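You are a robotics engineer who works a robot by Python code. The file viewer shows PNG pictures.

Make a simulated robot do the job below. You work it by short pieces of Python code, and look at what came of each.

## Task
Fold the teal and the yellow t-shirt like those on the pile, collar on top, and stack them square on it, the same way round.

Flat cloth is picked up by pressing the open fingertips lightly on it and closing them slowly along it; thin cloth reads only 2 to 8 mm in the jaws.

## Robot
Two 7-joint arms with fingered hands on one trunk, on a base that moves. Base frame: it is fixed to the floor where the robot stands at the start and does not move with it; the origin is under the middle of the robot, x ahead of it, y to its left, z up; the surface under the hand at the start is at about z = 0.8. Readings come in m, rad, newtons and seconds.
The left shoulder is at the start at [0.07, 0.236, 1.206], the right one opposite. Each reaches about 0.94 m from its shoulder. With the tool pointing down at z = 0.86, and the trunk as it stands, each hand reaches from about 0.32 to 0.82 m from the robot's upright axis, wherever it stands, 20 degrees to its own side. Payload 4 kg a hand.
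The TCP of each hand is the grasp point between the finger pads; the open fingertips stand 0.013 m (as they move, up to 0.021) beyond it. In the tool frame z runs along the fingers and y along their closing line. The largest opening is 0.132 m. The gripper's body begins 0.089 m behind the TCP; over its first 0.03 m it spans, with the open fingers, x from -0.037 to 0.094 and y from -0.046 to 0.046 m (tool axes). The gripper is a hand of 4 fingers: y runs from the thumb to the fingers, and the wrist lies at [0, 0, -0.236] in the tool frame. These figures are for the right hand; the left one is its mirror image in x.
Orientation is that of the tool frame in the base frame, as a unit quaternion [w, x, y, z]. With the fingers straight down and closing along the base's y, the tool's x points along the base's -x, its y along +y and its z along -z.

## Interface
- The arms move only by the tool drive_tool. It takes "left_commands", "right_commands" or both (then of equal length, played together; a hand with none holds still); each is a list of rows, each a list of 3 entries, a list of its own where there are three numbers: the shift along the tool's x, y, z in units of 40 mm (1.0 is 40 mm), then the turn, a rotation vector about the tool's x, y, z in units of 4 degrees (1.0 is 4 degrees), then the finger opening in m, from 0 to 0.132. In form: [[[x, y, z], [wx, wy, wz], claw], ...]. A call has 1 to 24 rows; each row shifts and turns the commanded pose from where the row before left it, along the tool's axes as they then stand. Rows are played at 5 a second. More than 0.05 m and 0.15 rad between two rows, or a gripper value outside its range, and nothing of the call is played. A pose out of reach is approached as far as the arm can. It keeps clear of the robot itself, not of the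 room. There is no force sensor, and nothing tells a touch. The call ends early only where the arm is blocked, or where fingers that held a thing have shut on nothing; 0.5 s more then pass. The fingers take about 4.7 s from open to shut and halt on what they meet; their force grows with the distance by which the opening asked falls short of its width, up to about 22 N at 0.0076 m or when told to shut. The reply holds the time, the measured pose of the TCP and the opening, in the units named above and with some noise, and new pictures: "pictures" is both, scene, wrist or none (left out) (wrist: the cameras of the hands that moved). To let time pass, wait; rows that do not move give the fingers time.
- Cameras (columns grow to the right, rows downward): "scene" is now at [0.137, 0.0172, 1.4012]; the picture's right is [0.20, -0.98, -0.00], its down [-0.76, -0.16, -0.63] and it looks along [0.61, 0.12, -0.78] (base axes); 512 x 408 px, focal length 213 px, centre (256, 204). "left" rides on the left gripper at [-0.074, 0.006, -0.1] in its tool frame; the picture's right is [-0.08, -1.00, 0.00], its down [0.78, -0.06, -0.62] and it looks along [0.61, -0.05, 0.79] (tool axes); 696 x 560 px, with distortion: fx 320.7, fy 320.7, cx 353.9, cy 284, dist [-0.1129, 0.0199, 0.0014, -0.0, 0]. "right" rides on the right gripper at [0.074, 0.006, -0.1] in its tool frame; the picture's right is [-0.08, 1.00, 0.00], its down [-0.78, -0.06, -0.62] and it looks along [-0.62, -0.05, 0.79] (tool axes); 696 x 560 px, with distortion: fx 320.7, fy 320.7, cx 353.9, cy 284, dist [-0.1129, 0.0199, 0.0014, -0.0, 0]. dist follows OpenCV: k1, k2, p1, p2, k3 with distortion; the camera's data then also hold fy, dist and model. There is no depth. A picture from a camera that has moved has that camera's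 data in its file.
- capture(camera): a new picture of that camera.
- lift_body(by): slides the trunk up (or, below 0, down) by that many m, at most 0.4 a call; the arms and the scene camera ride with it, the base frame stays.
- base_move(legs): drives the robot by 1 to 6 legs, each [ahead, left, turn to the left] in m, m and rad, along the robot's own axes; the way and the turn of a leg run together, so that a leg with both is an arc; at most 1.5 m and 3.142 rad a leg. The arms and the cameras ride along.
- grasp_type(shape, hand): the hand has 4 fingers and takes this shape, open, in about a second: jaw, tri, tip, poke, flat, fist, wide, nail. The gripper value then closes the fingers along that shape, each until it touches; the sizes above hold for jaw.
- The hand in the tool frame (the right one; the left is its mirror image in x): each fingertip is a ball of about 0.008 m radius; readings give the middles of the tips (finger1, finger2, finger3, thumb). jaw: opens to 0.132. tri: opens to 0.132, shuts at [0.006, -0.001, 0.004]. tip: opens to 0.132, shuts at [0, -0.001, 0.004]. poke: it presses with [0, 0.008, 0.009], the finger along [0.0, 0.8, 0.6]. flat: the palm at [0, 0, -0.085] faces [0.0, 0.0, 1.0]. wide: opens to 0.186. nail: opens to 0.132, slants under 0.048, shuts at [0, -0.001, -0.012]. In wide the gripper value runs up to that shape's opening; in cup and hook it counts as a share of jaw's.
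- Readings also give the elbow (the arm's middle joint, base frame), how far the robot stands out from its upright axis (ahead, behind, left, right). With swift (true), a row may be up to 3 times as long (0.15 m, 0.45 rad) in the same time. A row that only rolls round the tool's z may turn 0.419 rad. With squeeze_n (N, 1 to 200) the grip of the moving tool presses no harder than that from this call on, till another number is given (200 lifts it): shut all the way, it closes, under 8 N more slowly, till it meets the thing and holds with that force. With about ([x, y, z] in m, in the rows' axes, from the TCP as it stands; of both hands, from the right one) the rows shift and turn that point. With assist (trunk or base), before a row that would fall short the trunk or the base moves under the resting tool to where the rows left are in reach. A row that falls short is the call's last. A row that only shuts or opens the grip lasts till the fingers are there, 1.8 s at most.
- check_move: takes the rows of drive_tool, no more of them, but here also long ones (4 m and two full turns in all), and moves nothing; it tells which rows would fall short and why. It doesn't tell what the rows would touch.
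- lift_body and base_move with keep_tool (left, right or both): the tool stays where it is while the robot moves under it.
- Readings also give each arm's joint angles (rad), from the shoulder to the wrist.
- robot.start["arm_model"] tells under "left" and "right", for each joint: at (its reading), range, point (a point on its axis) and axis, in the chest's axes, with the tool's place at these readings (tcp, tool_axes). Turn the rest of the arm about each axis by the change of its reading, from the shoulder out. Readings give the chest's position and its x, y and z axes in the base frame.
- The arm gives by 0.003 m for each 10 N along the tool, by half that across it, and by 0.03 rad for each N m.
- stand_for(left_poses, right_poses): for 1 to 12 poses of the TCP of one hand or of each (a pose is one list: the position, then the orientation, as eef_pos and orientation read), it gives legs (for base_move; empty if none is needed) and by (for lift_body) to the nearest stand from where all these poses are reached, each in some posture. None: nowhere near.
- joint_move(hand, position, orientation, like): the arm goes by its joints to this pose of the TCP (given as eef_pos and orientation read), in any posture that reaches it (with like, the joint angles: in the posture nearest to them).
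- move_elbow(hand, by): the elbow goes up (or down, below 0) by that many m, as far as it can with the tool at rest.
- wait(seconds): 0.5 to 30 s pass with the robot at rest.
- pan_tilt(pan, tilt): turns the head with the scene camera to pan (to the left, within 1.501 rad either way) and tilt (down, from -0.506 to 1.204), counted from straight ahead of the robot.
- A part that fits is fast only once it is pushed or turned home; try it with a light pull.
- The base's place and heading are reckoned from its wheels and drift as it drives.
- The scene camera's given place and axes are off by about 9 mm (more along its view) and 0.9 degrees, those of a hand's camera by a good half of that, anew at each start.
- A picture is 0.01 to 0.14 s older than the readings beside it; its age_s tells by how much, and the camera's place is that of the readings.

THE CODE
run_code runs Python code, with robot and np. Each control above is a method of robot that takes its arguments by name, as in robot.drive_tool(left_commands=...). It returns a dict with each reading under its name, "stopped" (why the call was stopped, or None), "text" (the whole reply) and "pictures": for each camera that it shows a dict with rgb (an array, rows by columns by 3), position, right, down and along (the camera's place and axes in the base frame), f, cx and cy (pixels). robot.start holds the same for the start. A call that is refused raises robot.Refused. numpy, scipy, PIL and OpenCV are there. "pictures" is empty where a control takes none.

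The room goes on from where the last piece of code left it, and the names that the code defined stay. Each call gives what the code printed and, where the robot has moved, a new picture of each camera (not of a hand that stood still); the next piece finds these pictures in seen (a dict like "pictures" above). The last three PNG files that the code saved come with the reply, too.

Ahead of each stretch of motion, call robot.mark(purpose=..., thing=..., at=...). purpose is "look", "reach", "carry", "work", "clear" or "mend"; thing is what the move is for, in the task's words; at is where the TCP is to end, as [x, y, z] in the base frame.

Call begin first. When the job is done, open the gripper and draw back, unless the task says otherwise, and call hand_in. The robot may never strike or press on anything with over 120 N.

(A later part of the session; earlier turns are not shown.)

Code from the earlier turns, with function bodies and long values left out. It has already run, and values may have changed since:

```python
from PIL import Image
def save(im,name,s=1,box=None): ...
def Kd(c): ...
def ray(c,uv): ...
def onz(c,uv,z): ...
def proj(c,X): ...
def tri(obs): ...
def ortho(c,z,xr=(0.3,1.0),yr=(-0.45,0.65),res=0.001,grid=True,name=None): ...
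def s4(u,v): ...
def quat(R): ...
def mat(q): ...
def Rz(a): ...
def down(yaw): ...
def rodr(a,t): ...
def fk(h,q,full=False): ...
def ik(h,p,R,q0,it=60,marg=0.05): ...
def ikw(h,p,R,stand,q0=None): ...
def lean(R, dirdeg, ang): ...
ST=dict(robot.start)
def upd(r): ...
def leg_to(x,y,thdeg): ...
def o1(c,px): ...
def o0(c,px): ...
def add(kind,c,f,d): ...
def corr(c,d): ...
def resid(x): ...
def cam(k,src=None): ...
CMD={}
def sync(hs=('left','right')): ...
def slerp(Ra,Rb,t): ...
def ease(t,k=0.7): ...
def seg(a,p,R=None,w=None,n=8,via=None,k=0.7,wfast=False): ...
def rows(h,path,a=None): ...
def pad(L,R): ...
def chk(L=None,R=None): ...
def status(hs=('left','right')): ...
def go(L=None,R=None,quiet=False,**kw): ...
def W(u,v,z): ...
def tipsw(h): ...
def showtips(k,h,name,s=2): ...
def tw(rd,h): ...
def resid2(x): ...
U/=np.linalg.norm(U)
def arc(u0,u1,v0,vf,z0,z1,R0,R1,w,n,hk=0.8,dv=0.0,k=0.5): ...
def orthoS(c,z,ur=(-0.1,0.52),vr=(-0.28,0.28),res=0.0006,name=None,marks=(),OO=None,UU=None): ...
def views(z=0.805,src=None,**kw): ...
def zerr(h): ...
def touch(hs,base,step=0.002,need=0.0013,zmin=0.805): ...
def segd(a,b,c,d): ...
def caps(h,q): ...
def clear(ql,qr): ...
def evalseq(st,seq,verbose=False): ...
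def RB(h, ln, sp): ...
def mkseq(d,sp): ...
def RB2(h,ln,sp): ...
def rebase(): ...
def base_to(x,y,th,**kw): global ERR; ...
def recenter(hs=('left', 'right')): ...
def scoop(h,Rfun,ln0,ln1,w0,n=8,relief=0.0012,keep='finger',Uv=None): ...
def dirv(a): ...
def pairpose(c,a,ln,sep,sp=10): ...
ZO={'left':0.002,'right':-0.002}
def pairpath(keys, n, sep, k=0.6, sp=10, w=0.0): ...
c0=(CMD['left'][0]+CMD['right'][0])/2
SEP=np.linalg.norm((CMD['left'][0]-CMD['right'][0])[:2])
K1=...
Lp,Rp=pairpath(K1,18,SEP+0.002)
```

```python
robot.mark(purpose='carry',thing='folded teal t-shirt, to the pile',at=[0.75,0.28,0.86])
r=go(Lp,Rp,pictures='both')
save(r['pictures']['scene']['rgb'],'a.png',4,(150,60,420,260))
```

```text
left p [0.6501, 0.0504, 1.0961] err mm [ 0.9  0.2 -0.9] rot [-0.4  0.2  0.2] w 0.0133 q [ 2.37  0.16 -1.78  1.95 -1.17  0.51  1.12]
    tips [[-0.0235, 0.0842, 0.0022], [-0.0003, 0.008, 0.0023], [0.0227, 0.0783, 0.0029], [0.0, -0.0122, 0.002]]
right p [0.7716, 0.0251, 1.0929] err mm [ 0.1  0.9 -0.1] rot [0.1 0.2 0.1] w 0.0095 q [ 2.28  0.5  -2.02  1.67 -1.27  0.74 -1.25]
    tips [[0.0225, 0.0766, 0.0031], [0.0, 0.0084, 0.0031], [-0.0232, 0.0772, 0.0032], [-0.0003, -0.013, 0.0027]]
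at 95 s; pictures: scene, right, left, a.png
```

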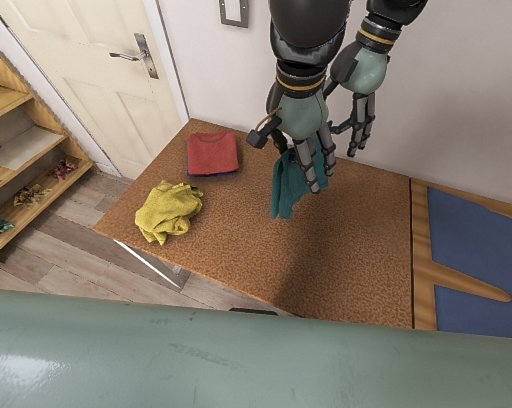

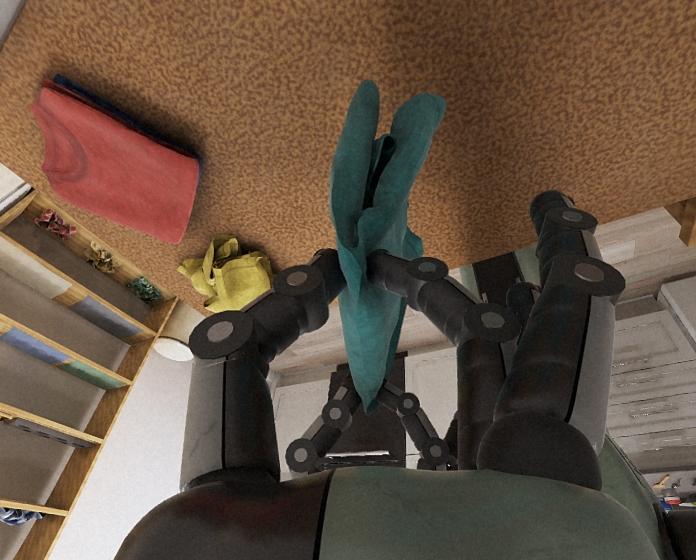

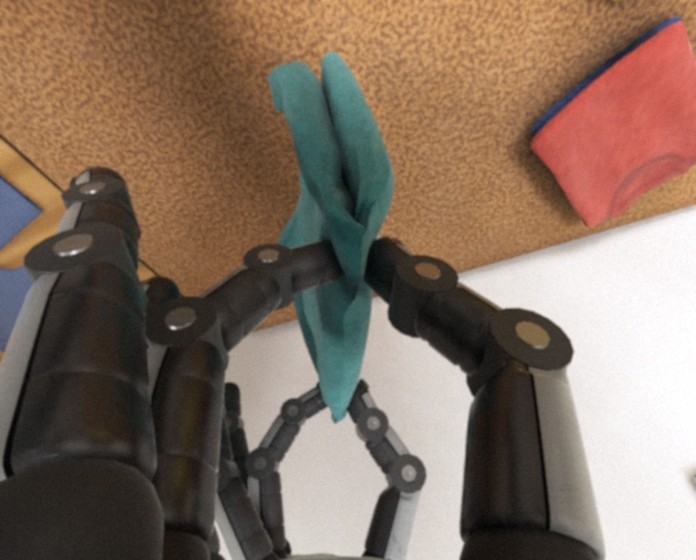

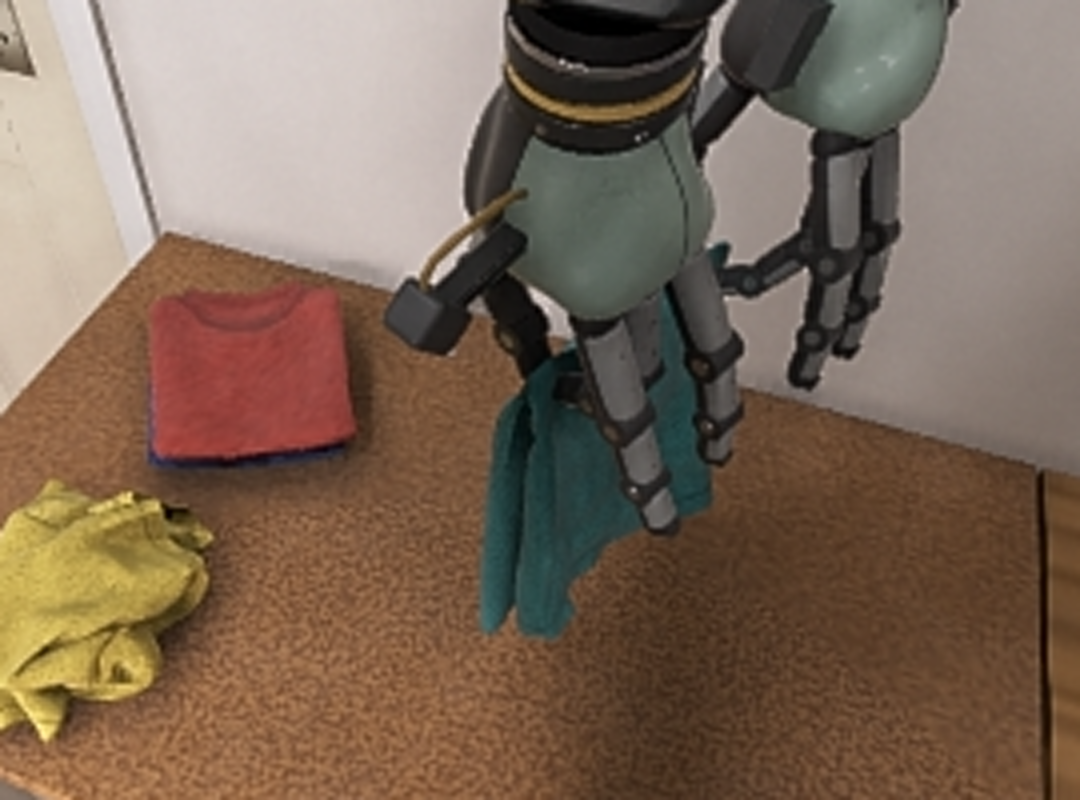

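```python
PP=r['pictures']; cs_,cr_,cl_=cam('scene',PP),cam('right',PP),cam('left',PP)
def sc(u,v,s=4,o=(150,60)): return (o[0]+(u+.5)/s-.5,o[1]+(v+.5)/s-.5)
for nm,ob in dict(nr=[(cs_,sc(354,436)),(cr_,(198,159)),(cl_,(532,144))],nl=[(cs_,sc(155,455)),(cr_,(178,243)),(cl_,(681,21))],fr=[(cs_,sc(335,288)),(cr_,(45,81)),(cl_,(592,226))],fl=[(cs_,sc(150,303)),(cr_,(55,196))]).items(): print(nm,tri(ob))
PA=43.6; PC=np.array([0.771,0.402]); PU=dirv(PA-90)[:2]
def pv(src=None,z=0.83,keys=('scene','right','left'),res=0.0005):
    src=src or r['pictures']
    ims=[orthoS(cam(k,src),z,ur=(-0.17,0.17),vr=(-0.19,0.19),res=res,OO=PC,UU=PU) for k in keys if k in src]
    for im,nm in zip(ims,'abc'): Image.fromarray(im).save(nm+'.png')
pv(PP)
```

```text
nr (array([0.748, 0.261, 0.835]), [array([0.4, 0.1]), array([-4.8,  1.8]), array([-4.2, -2.1])])
nl (array([0.633, 0.383, 0.837]), [array([0.3, 0.1]), array([-3.6,  1.8]), array([-5.9, -2. ])])
fr (array([0.888, 0.391, 0.835]), [array([0.2, 0.5]), array([-9.5,  3.5]), array([-5.7, -2.3])])
fl (array([0.767, 0.519, 0.836]), [array([0.3, 0.7]), array([-1.8,  0.7])])
at 95 s; pictures: a.png, b.png, c.png
```

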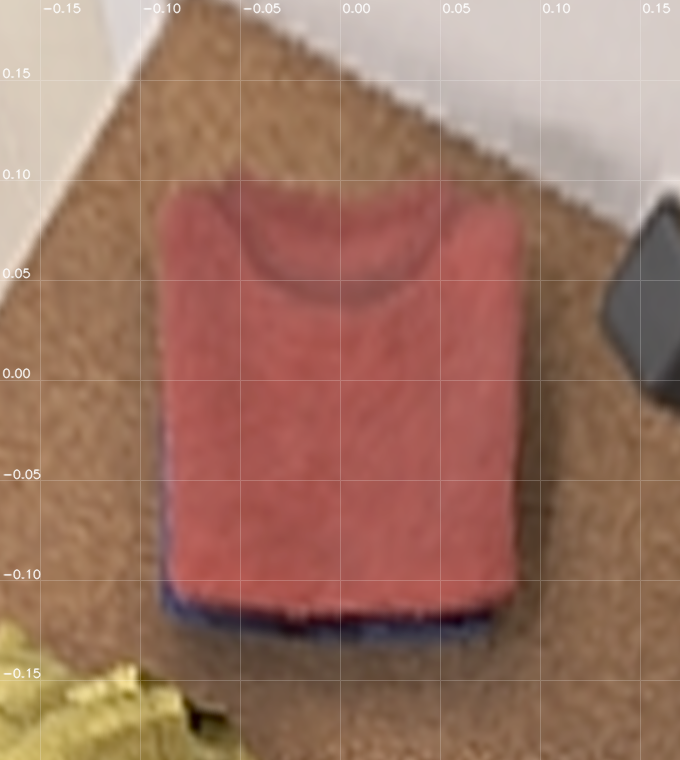

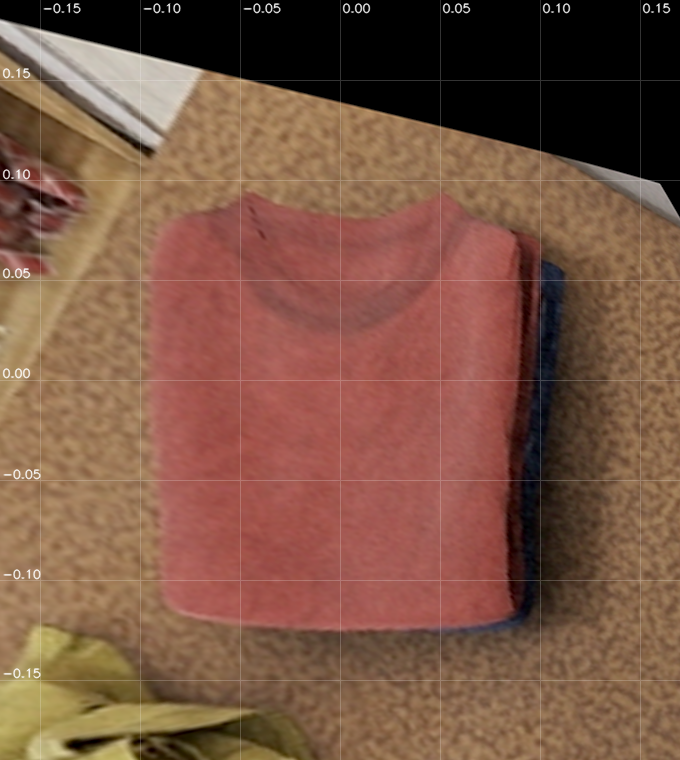

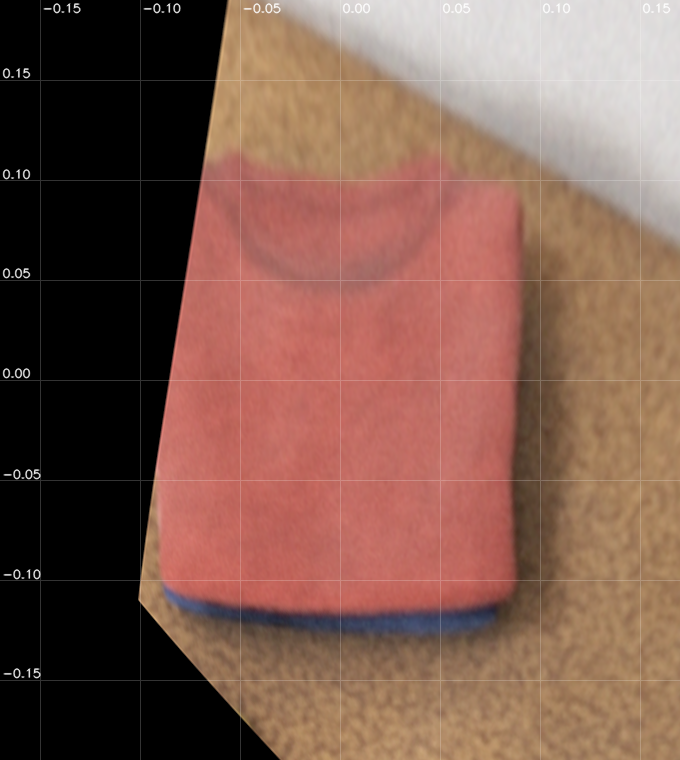

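```python
def PW(s,l,z): return np.r_[PC+s*dirv(PA)[:2]+l*PU,z]
def pp2(c,a,ln):
    q=pairpose(c,a,ln,SEP+0.002); return (q['left'][:2],q['right'][:2])
sq=[pp2(PW(0.135,0,1.07),PA,-30),pp2(PW(0.135,0,1.027),PA,-33),pp2(PW(0,0,0.94),PA,-35),pp2(PW(-0.108,0,0.868),PA,-35),pp2(PW(-0.17,0,0.868),PA,-15)]
for st in [(0.20,0.08,36),(0.21,0.04,38),(0.21,0.04,30),(0.2,0.1,26)]: print(st,evalseq((*st,1.206),sq))
```

```text
(0.2, 0.08, 36) [(0, 0, 70), (0, 0, 70), (0, 0, 70), (0, 0, 70), (0, 0, 70)]
(0.21, 0.04, 38) [(0, 0, 70), (0, 0, 70), (0, 0, 70), (0, 0, 70), (0, 0, 70)]
(0.21, 0.04, 30) [(0, 0, 70), (0, 0, 70), (0, 0, 70), (0, 0, 70), (0, 0, 70)]
(0.2, 0.1, 26) [(0, 0, 70), (0, 0, 70), (0, 0, 70), (0, 0, 70), (0, 0, 70)]
at 95 s; pictures: none, as the robot has not moved
```

```python
r=base_to(0.205,0.06,30)
c0=(CMD['left'][0]+CMD['right'][0])/2; a0=78+np.degrees(ST['robot x, y, heading'][2]-0.519); print(c0,a0)
K2=[[*c0,a0,-5],[*PW(-0.05,0.01,1.10),PA+5,-18],[*PW(0.125,0,1.085),PA,-30]]
Lp,Rp=pairpath(K2,14,SEP+0.002,k=0.9)
chk(Lp,Rp)
pv(r['pictures'],z=0.837)
```

```text
[0.205, 0.0626, 0.528] [0.2085, 0.0641, 1.2059]
[0.66  0.233 1.095] 78.51566201561774
every row is in reach
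left fingertips at the last pose, as now bent (base frame): [[0.754, 0.501, 1.039], [0.815, 0.528, 1.08], [0.786, 0.469, 1.048], [0.828, 0.54, 1.09]]
right fingertips at the last pose, as now bent (base frame): [[0.875, 0.384, 1.038], [0.9, 0.44, 1.077], [0.84, 0.414, 1.044], [0.914, 0.452, 1.087]]
at 98 s; pictures: scene, right, left, a.png
```

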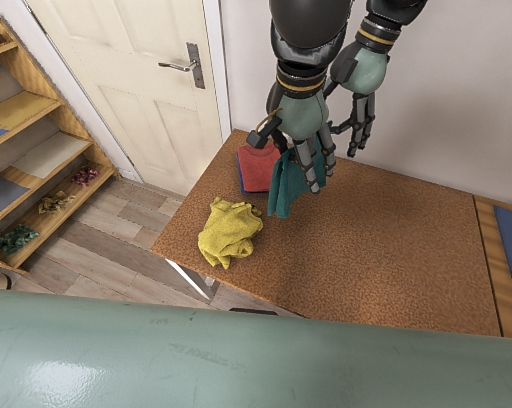

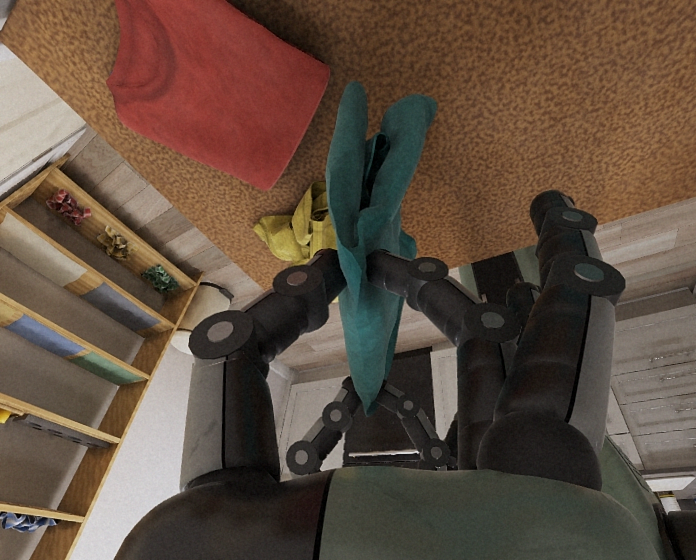

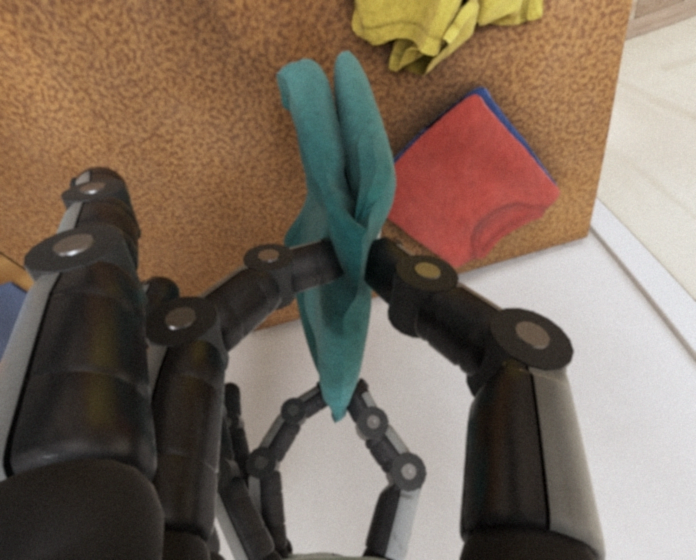

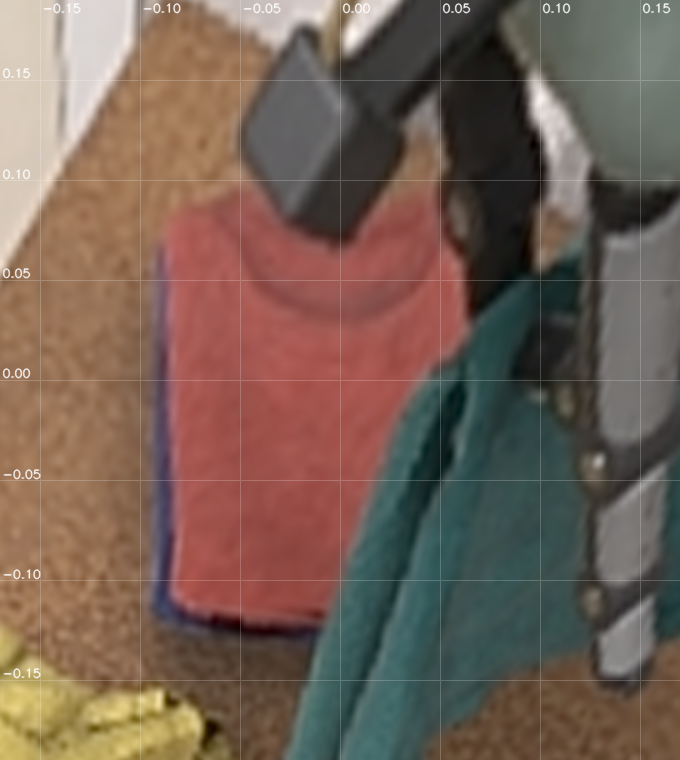

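```python
def pv3(src,z,name='a.png',res=0.0007,keys=('scene','right','left'),ur=(-0.15,0.15),vr=(-0.19,0.17)):
    ims=[orthoS(cam(k,src),z,ur=ur,vr=vr,res=res,OO=PC,UU=PU) for k in keys if k in src]
    Image.fromarray(np.hstack(ims)).save(name)
pv3(seen,0.837,'b.png')
r=go(Lp,Rp,pictures='both'); pv3(r['pictures'],0.837)
```

```text
left p [0.8198, 0.5332, 1.0857] err mm [ 1.4 -0.3 -1.3] rot [-0.   0.  -0.2] w 0.0133 q [ 2.15  0.2  -2.2   1.23 -0.93  0.26 -0.27]
    tips [[-0.0235, 0.0842, 0.0022], [-0.0006, 0.0071, 0.0028], [0.0227, 0.0783, 0.0029], [0.0, -0.0122, 0.002]]
right p [0.9053, 0.4436, 1.0827] err mm [ 0.7  0.7 -0.3] rot [-0.1 -0.3 -0.2] w 0.0091 q [ 1.99  0.11 -2.03  0.89 -0.93  0.41 -0.86]
    tips [[0.0225, 0.0766, 0.0031], [0.0, 0.0084, 0.0031], [-0.0232, 0.0772, 0.0032], [-0.0003, -0.013, 0.0027]]
at 105 s; pictures: scene, right, left, b.png, a.png
```

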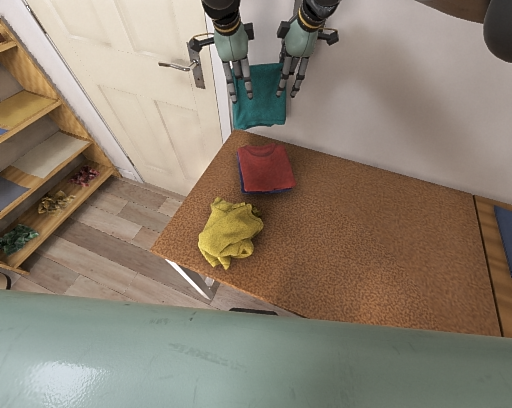

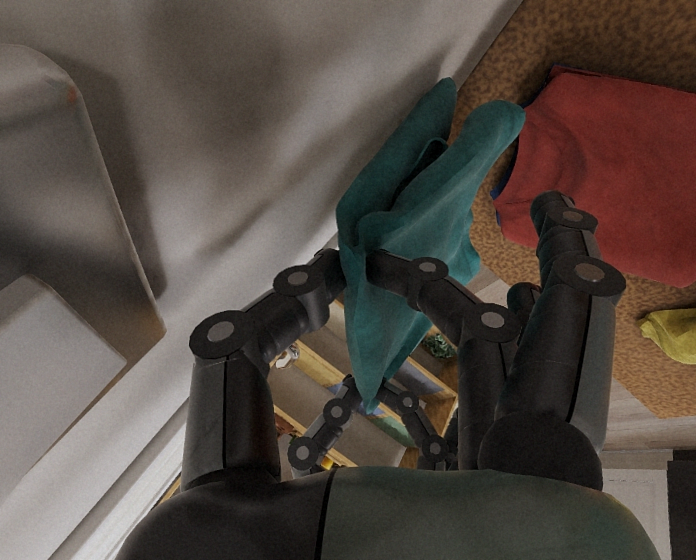

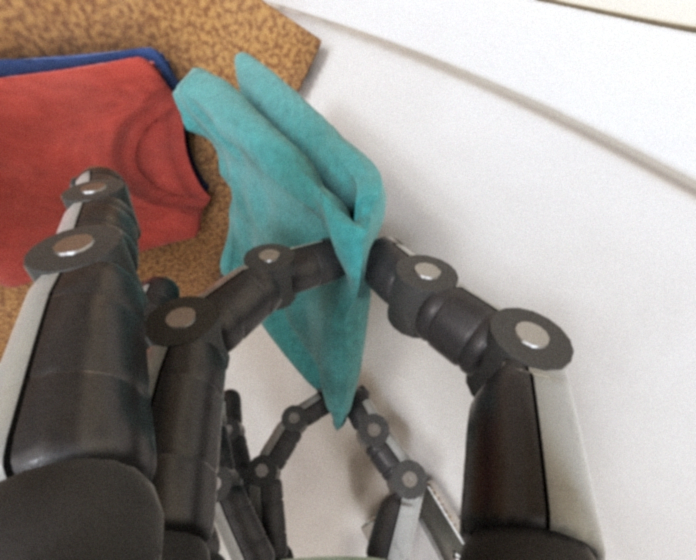

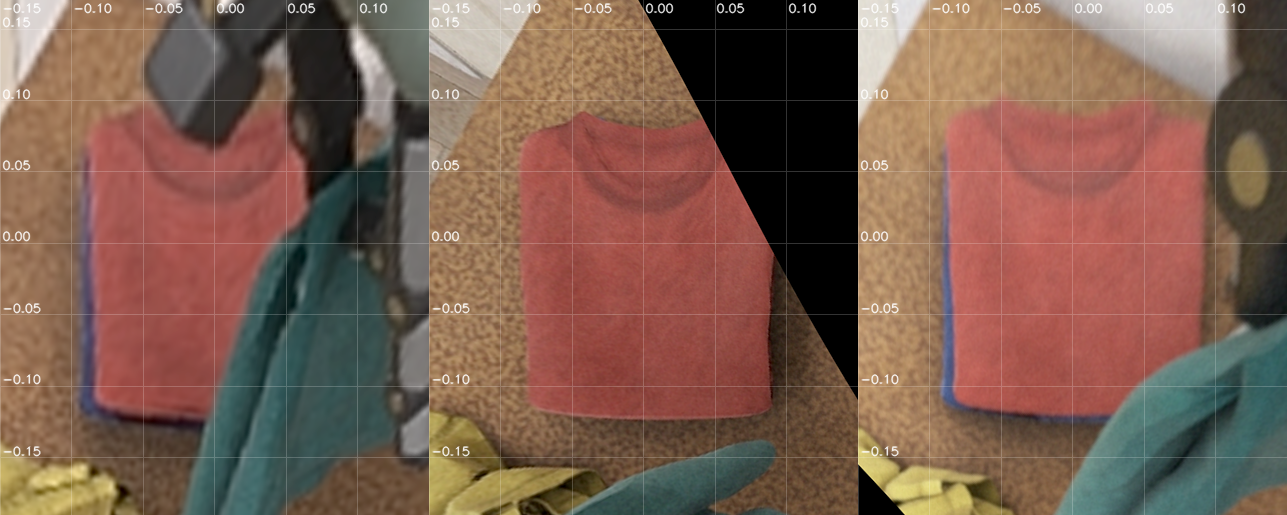

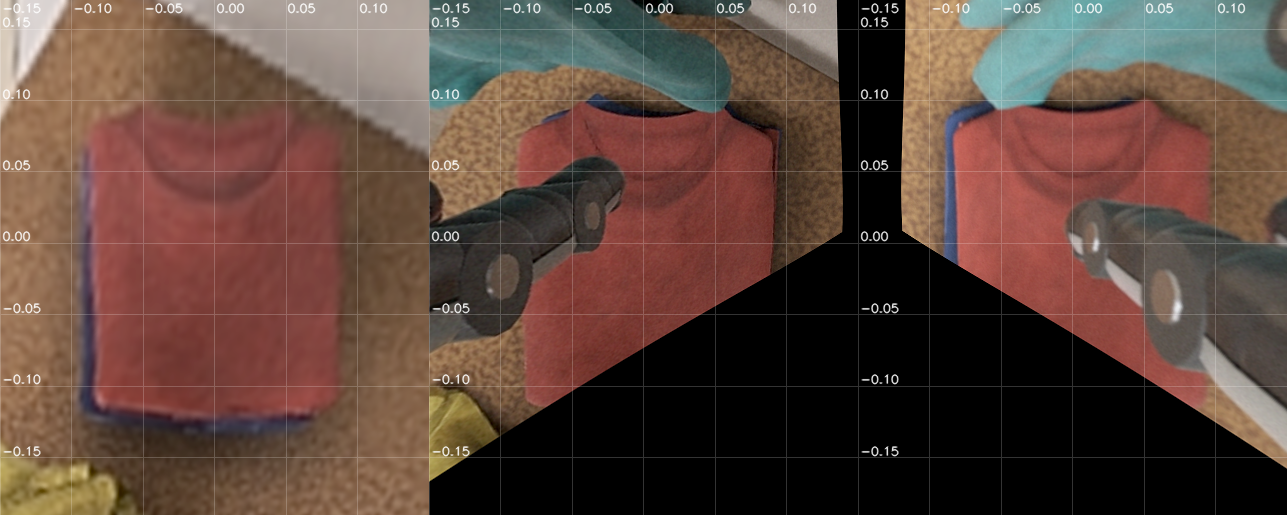

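```python
PP=r['pictures']; cs_,cr_,cl_=cam('scene',PP),cam('right',PP),cam('left',PP)
def toP(X): return np.array([(X[:2]-PC)@dirv(PA)[:2],(X[:2]-PC)@PU,X[2]])
for nm,ob in dict(hr=[(cs_,(284,123)),(cr_,(505,104))],hl=[(cs_,(236,128)),(cl_,(184,82))]).items(): X,e=tri(ob); print(nm,toP(X),e)
for z in (0.87,0.89): print(toP(onz(cr_,(448,79),z)),toP(onz(cl_,(243,54),z)))
save(PP['scene']['rgb'],'a.png',7,(200,40,330,200))
```

```text
hr [0.101 0.083 0.915] [array([-0.1, -0.1]), array([ 0.4, -0.4])]
hl [ 0.098 -0.083  0.914] [array([ 0.6, -0.3]), array([-1.5, -3.8])]
[0.155 0.082 0.87 ] [ 0.148 -0.084  0.87 ]
[0.15  0.087 0.89 ] [ 0.144 -0.088  0.89 ]
at 105 s; pictures: a.png
```

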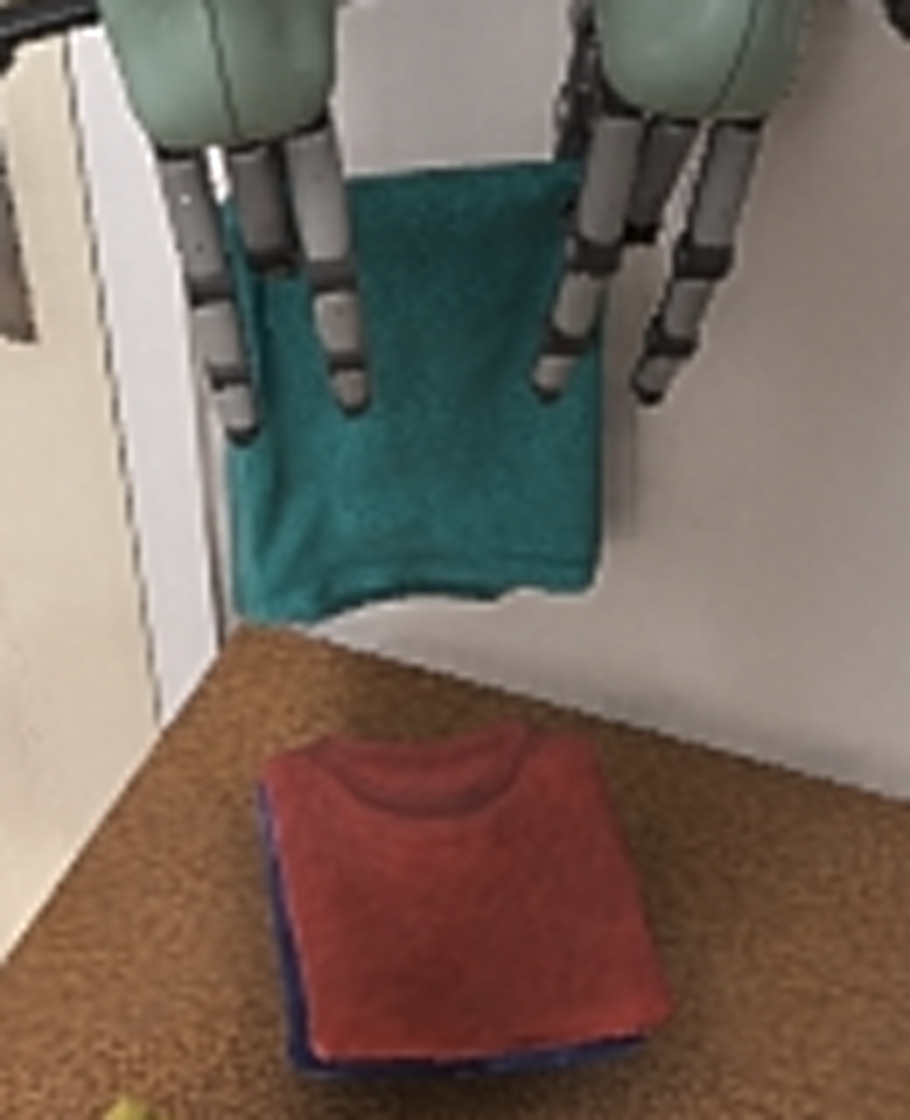

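```python
La,Ra=pairpath([[*PW(0.125,0,1.085),PA,-30],[*PW(0.127,0,1.03),PA,-30],[*PW(0.125,0,1.008),PA,-30],[*PW(0.10,0,1.003),PA,-29]],7,SEP+0.002,k=0.3)
Lb,Rb_=pairpath([[*PW(0.10,0,1.003),PA,-29],[*PW(0.06,0,0.995),PA,-28],[*PW(0.0,0,0.925),PA,-24],[*PW(-0.06,0,0.895),PA,-24]],10,SEP+0.002,k=0.3)
chk(La+Lb,Ra+Rb_)
r=go(La+Lb,Ra+Rb_,pictures='both'); pv3(r['pictures'],0.85)
save(r['pictures']['scene']['rgb'],'b.png',7,(200,90,330,230))
```

```text
every row is in reach
left fingertips at the last pose, as now bent (base frame): [[0.617, 0.37, 0.856], [0.682, 0.401, 0.891], [0.65, 0.339, 0.865], [0.695, 0.413, 0.899]]
right fingertips at the last pose, as now bent (base frame): [[0.738, 0.253, 0.854], [0.767, 0.312, 0.887], [0.704, 0.284, 0.861], [0.78, 0.325, 0.896]]
left p [0.6856, 0.4053, 0.8957] err mm [ 1.2 -0.6 -1.3] rot [ 0.2  0.1 -0.1] w 0.0133 q [ 1.99  0.29 -2.19  1.88 -0.9  -0.21  0.16]
    tips [[-0.0235, 0.0842, 0.0022], [-0.0006, 0.0071, 0.0028], [0.0227, 0.0783, 0.0029], [0.0, -0.0122, 0.002]]
right p [0.7716, 0.3156, 0.8926] err mm [ 0.9  0.2 -0.4] rot [-0.1 -0.2 -0.1] w 0.0091 q [ 1.84  0.51 -2.05  1.78 -0.82 -0.1  -0.59]
    tips [[0.0225, 0.0766, 0.0031], [0.0, 0.0084, 0.0031], [-0.0232, 0.0772, 0.0032], [-0.0003, -0.013, 0.0027]]
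at 110 s; pictures: scene, right, left, a.png, b.png
```

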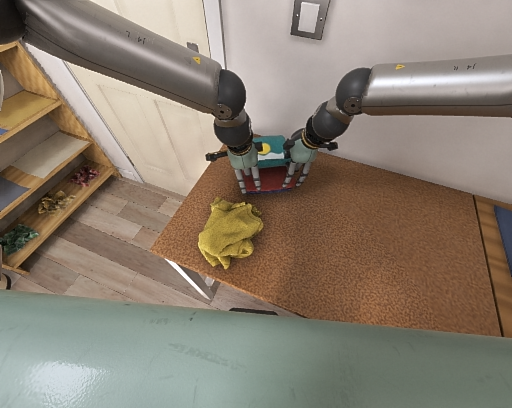

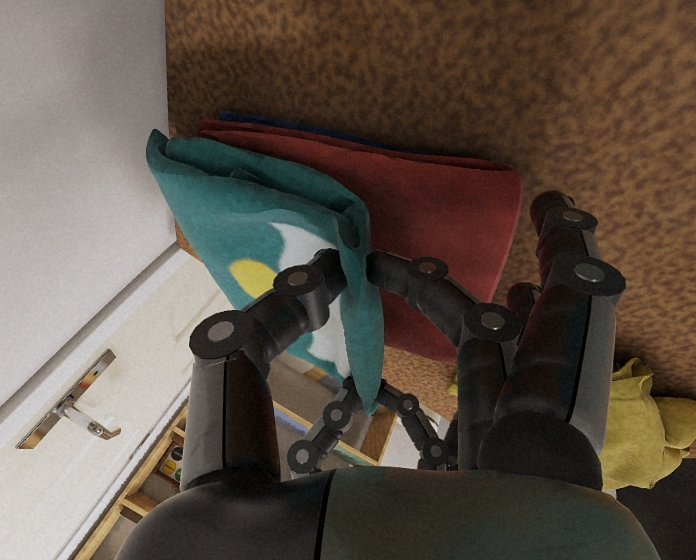

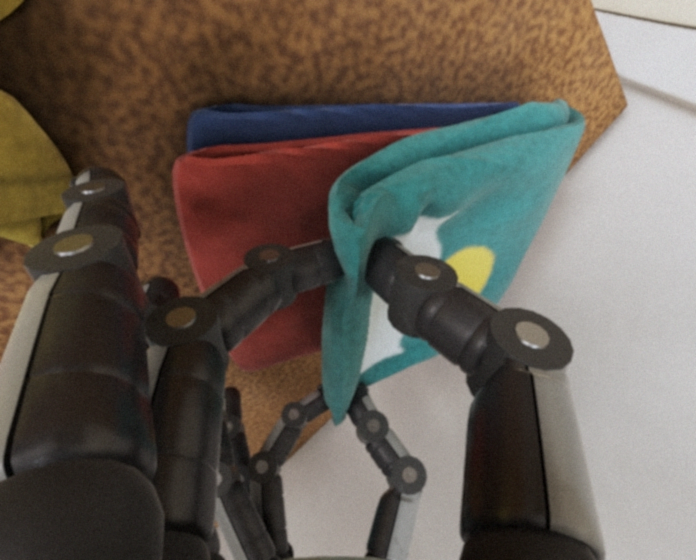

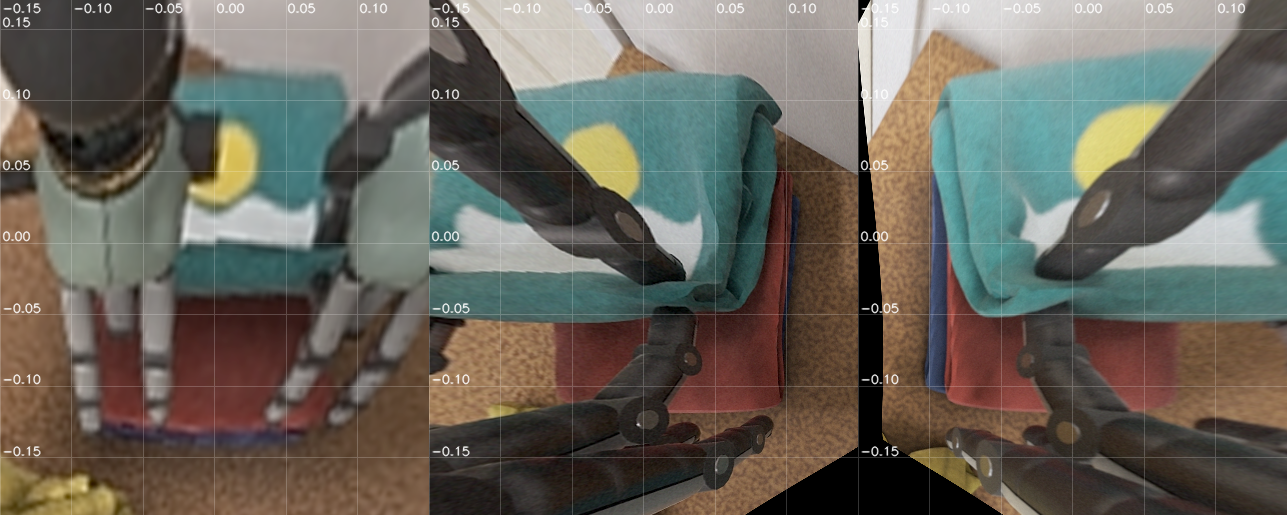

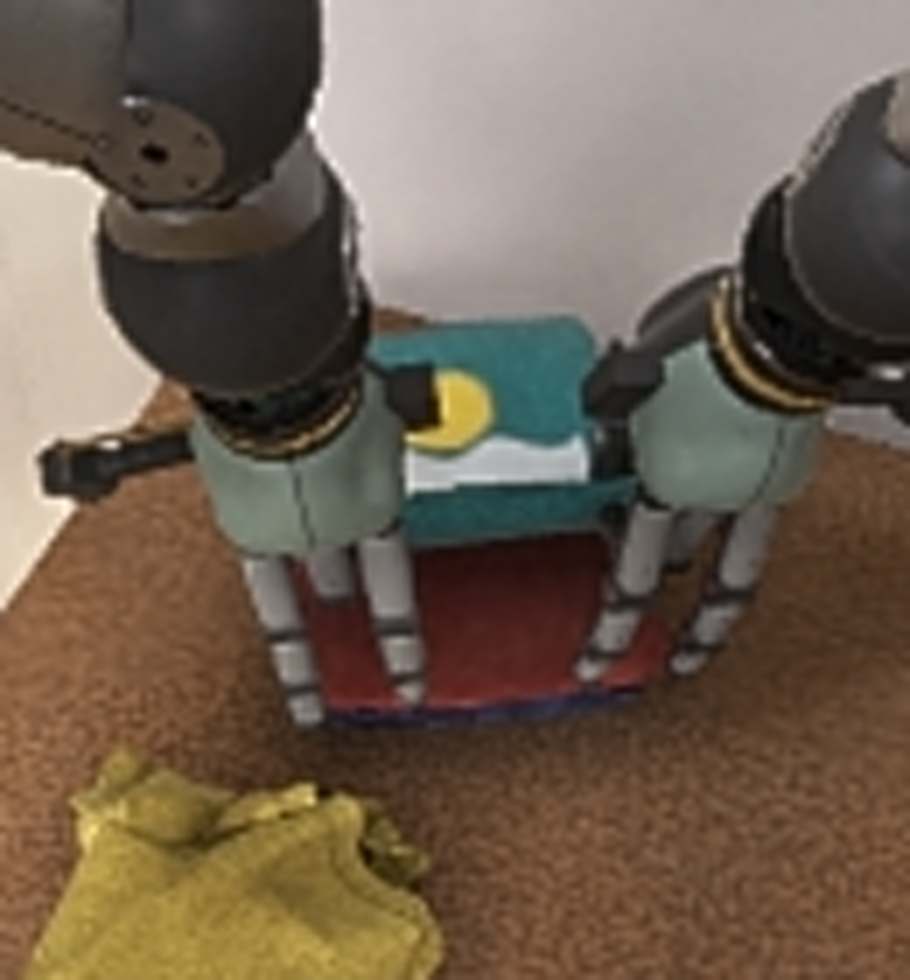

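```python
def enh(im,g=0.6): return (255*(im/255.)**g).astype(np.uint8)
PP=r['pictures']
save(enh(PP['right']['rgb']),'a.png',4,(120,90,400,340)); save(PP['left']['rgb'],'b.png',4,(360,80,640,330))
```

```text
at 110 s; pictures: a.png, b.png
```

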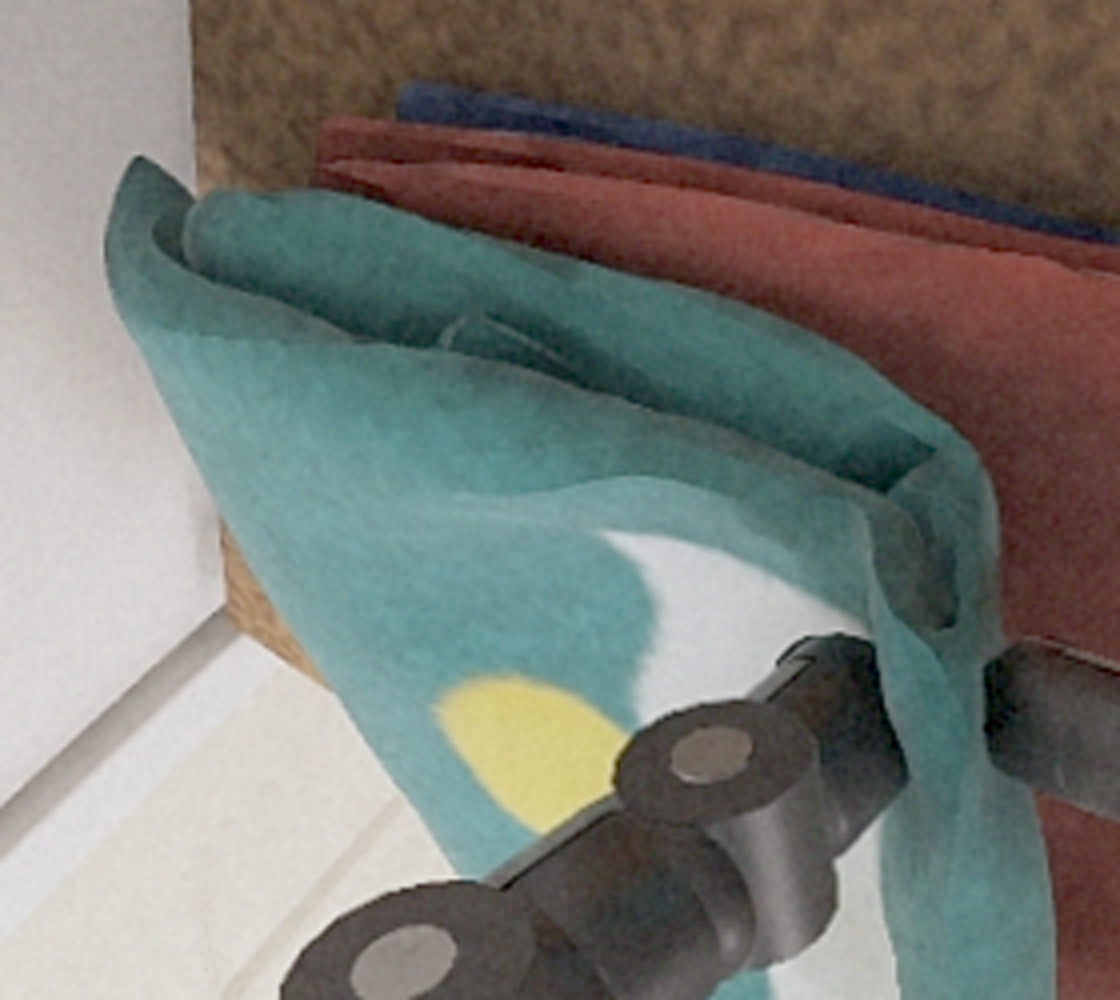

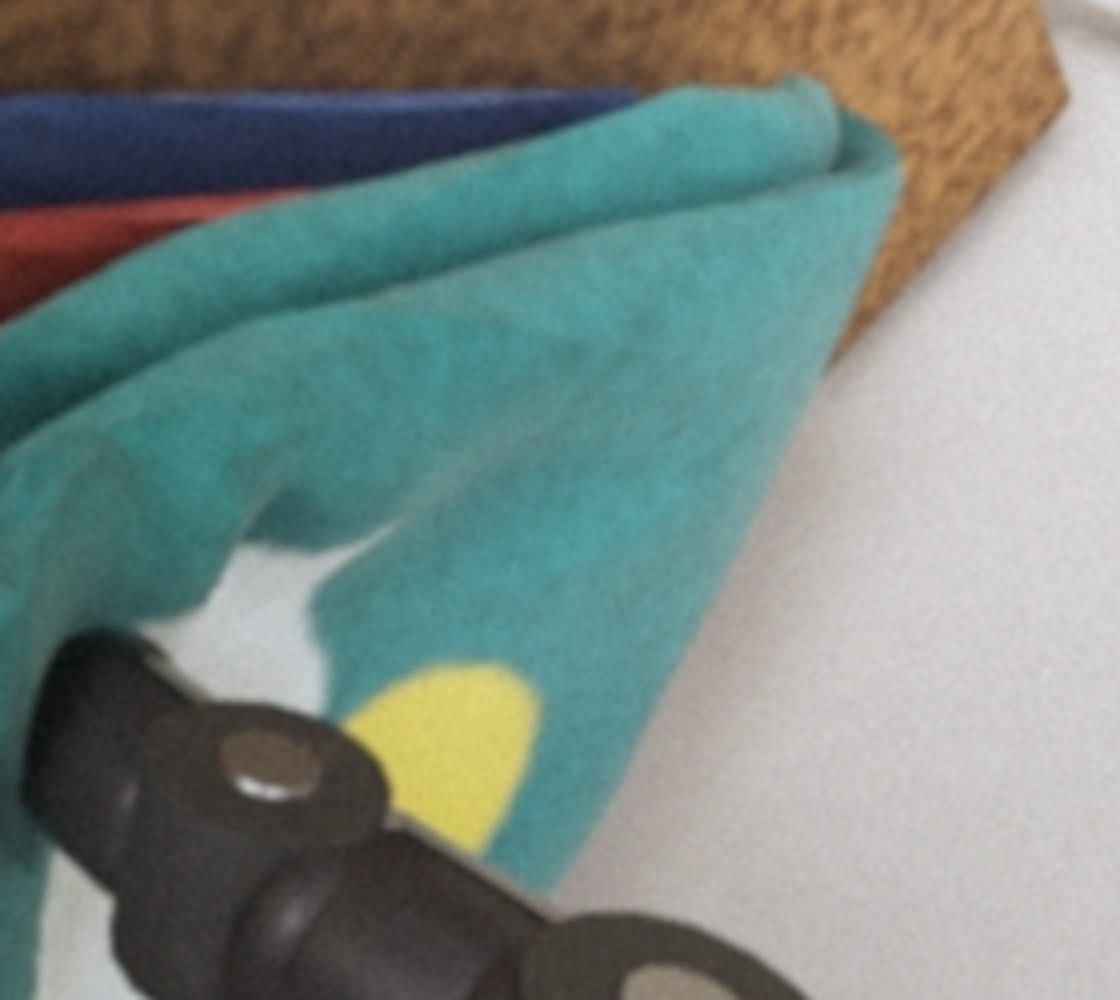

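```python
Lp,Rp=pairpath([[*PW(-0.06,0,0.895),PA,-24],[*PW(-0.095,0.001,0.893),PA,-27],[*PW(-0.113,0.002,0.878),PA,-32]],6,SEP+0.002,k=0.5)
r=go(Lp,Rp,pictures='both'); pv3(r['pictures'],0.855)
```

```text
left p [0.6495, 0.3677, 0.8794] err mm [ 2.1 -0.2 -0.6] rot [-0.1 -0.2 -0.1] w 0.0133 q [ 1.96  0.19 -2.19  2.07 -1.   -0.49  0.41]
    tips [[-0.0235, 0.0842, 0.0022], [-0.0006, 0.0071, 0.0028], [0.0227, 0.0783, 0.0029], [0.0, -0.0122, 0.002]]
right p [0.7348, 0.2769, 0.876] err mm [ 1.2 -0.5  0. ] rot [-0.1  0.2 -0. ] w 0.0091 q [ 1.8   0.65 -2.09  2.05 -0.73 -0.4  -0.59]
    tips [[0.0225, 0.0766, 0.0031], [0.0, 0.0084, 0.0031], [-0.0232, 0.0772, 0.0032], [-0.0003, -0.013, 0.0027]]
at 112 s; pictures: scene, right, left, a.png
```

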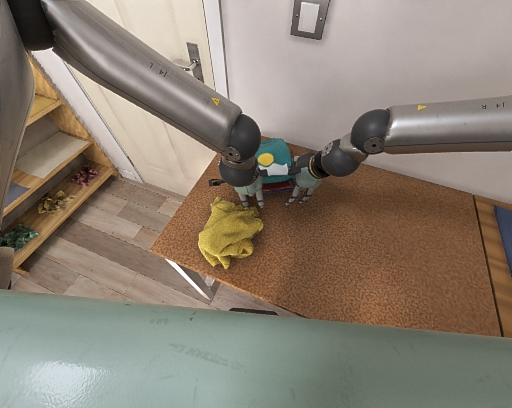

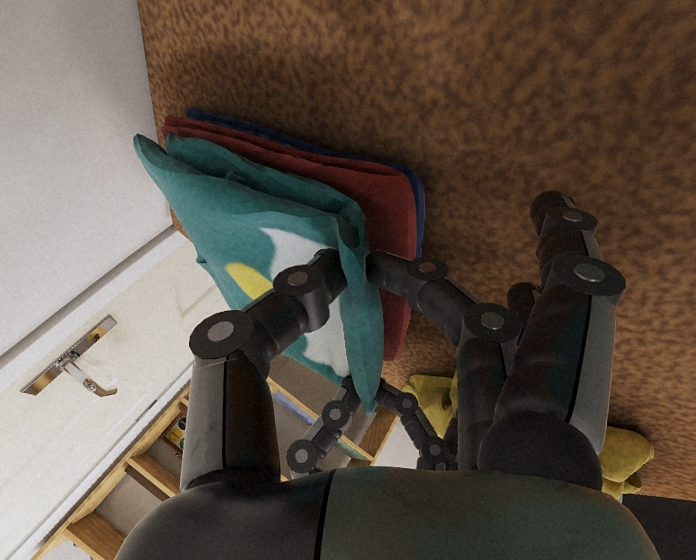

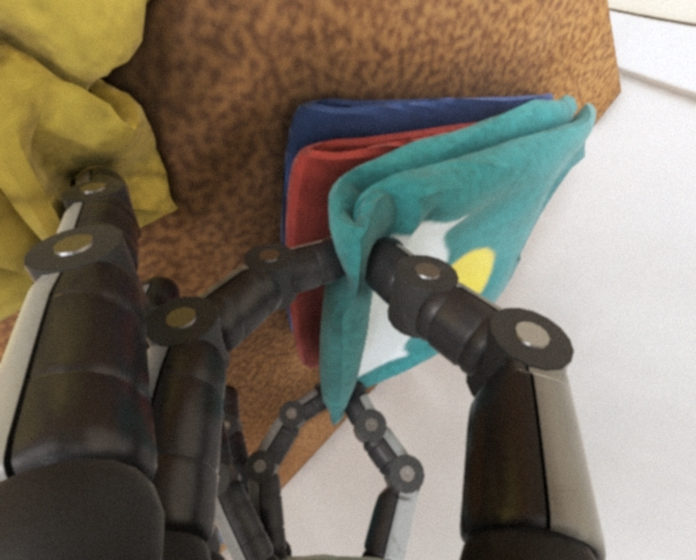

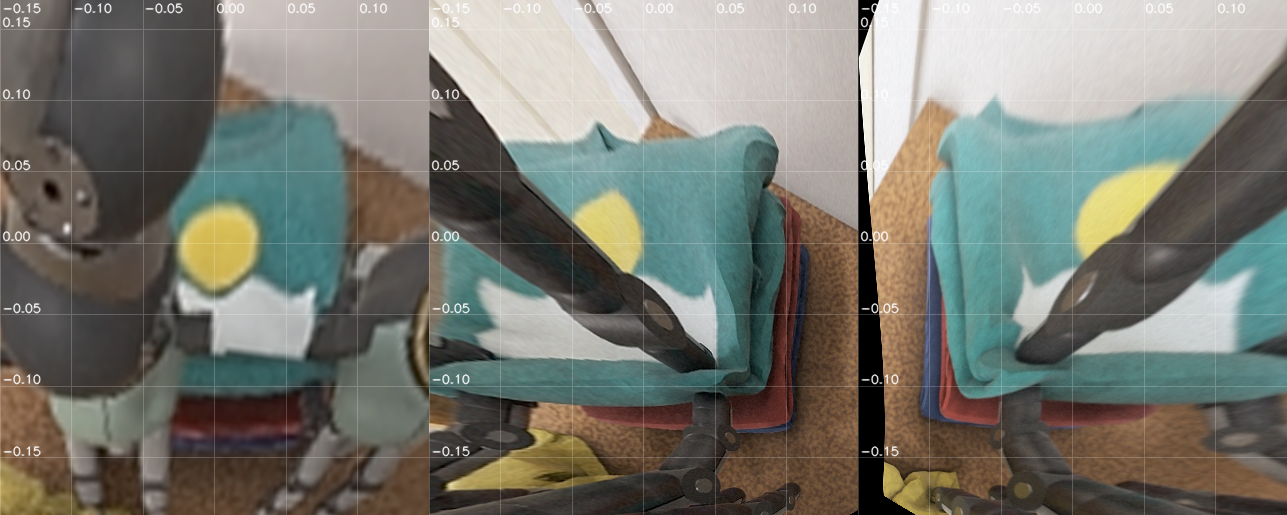

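```python
La,Ra=pairpath([[*PW(-0.113,0.002,0.878),PA,-32],[*PW(-0.118,0.002,0.868),PA,-30]],2,SEP+0.002,k=0.3)
go(La,Ra,quiet=True)
robot.mark(purpose='clear',thing='folded teal t-shirt',at=PW(-0.2,0.06,0.97).tolist())
La,Ra=pairpath([[*PW(-0.118,0.002,0.868),PA,-30],[*PW(-0.130,0.002,0.868),PA,-18]],4,SEP+0.002,k=0,w=0.022)
Lb,Rb_=pairpath([[*PW(-0.130,0.002,0.868),PA,-18],[*PW(-0.16,0.002,0.872),PA,-6],[*PW(-0.175,0.002,0.876),PA,0]],4,SEP+0.002,k=0.1,w=0.03)
Lc=seg(Lb[-1],PW(-0.25,-0.06,1.0),down(PA+90),w=0.04,n=7,via=[PW(-0.2,-0.06,0.93)],k=0.4)
Rc=seg(Rb_[-1],PW(-0.2,0.17,1.03),down(PA+90),w=0.04,n=7,via=[PW(-0.2,0.075,0.93)],k=0.4)
chk(La+Lb+Lc,Ra+Rb_+Rc)
r=go(La+Lb+Lc,Ra+Rb_+Rc,pictures='both'); pv3(r['pictures'],0.857)
```

```text
every row is in reach
left fingertips at the last pose, as now bent (base frame): [[0.473, 0.231, 0.997], [0.545, 0.268, 0.997], [0.509, 0.202, 0.996], [0.559, 0.281, 0.997]]
right fingertips at the last pose, as now bent (base frame): [[0.704, 0.072, 1.026], [0.738, 0.136, 1.027], [0.672, 0.105, 1.026], [0.753, 0.15, 1.027]]
left p [0.5501, 0.2731, 0.9986] err mm [ 1.5  0.1 -1.4] rot [ 0.3 -0.1  0.1] w 0.0388 q [ 2.2   0.22 -1.89  2.06 -1.13  0.45  0.5 ]
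    tips [[-0.0235, 0.1014, -0.0117], [0.0002, 0.0284, 0.0061], [0.023, 0.1016, -0.0129], [-0.0002, -0.0302, 0.0036]]
right p [0.7428, 0.141, 1.0301] err mm [-0.6  0.   0.1] rot [ 0.1 -0.3  0.2] w 0.038 q [ 2.28  0.62 -2.11  1.91 -1.3   0.49 -0.61]
    tips [[0.0233, 0.103, -0.0123], [0.0001, 0.028, 0.0061], [-0.0225, 0.1032, -0.012], [-0.0004, -0.0284, 0.0034]]
at 118 s; pictures: scene, right, left, a.png
```

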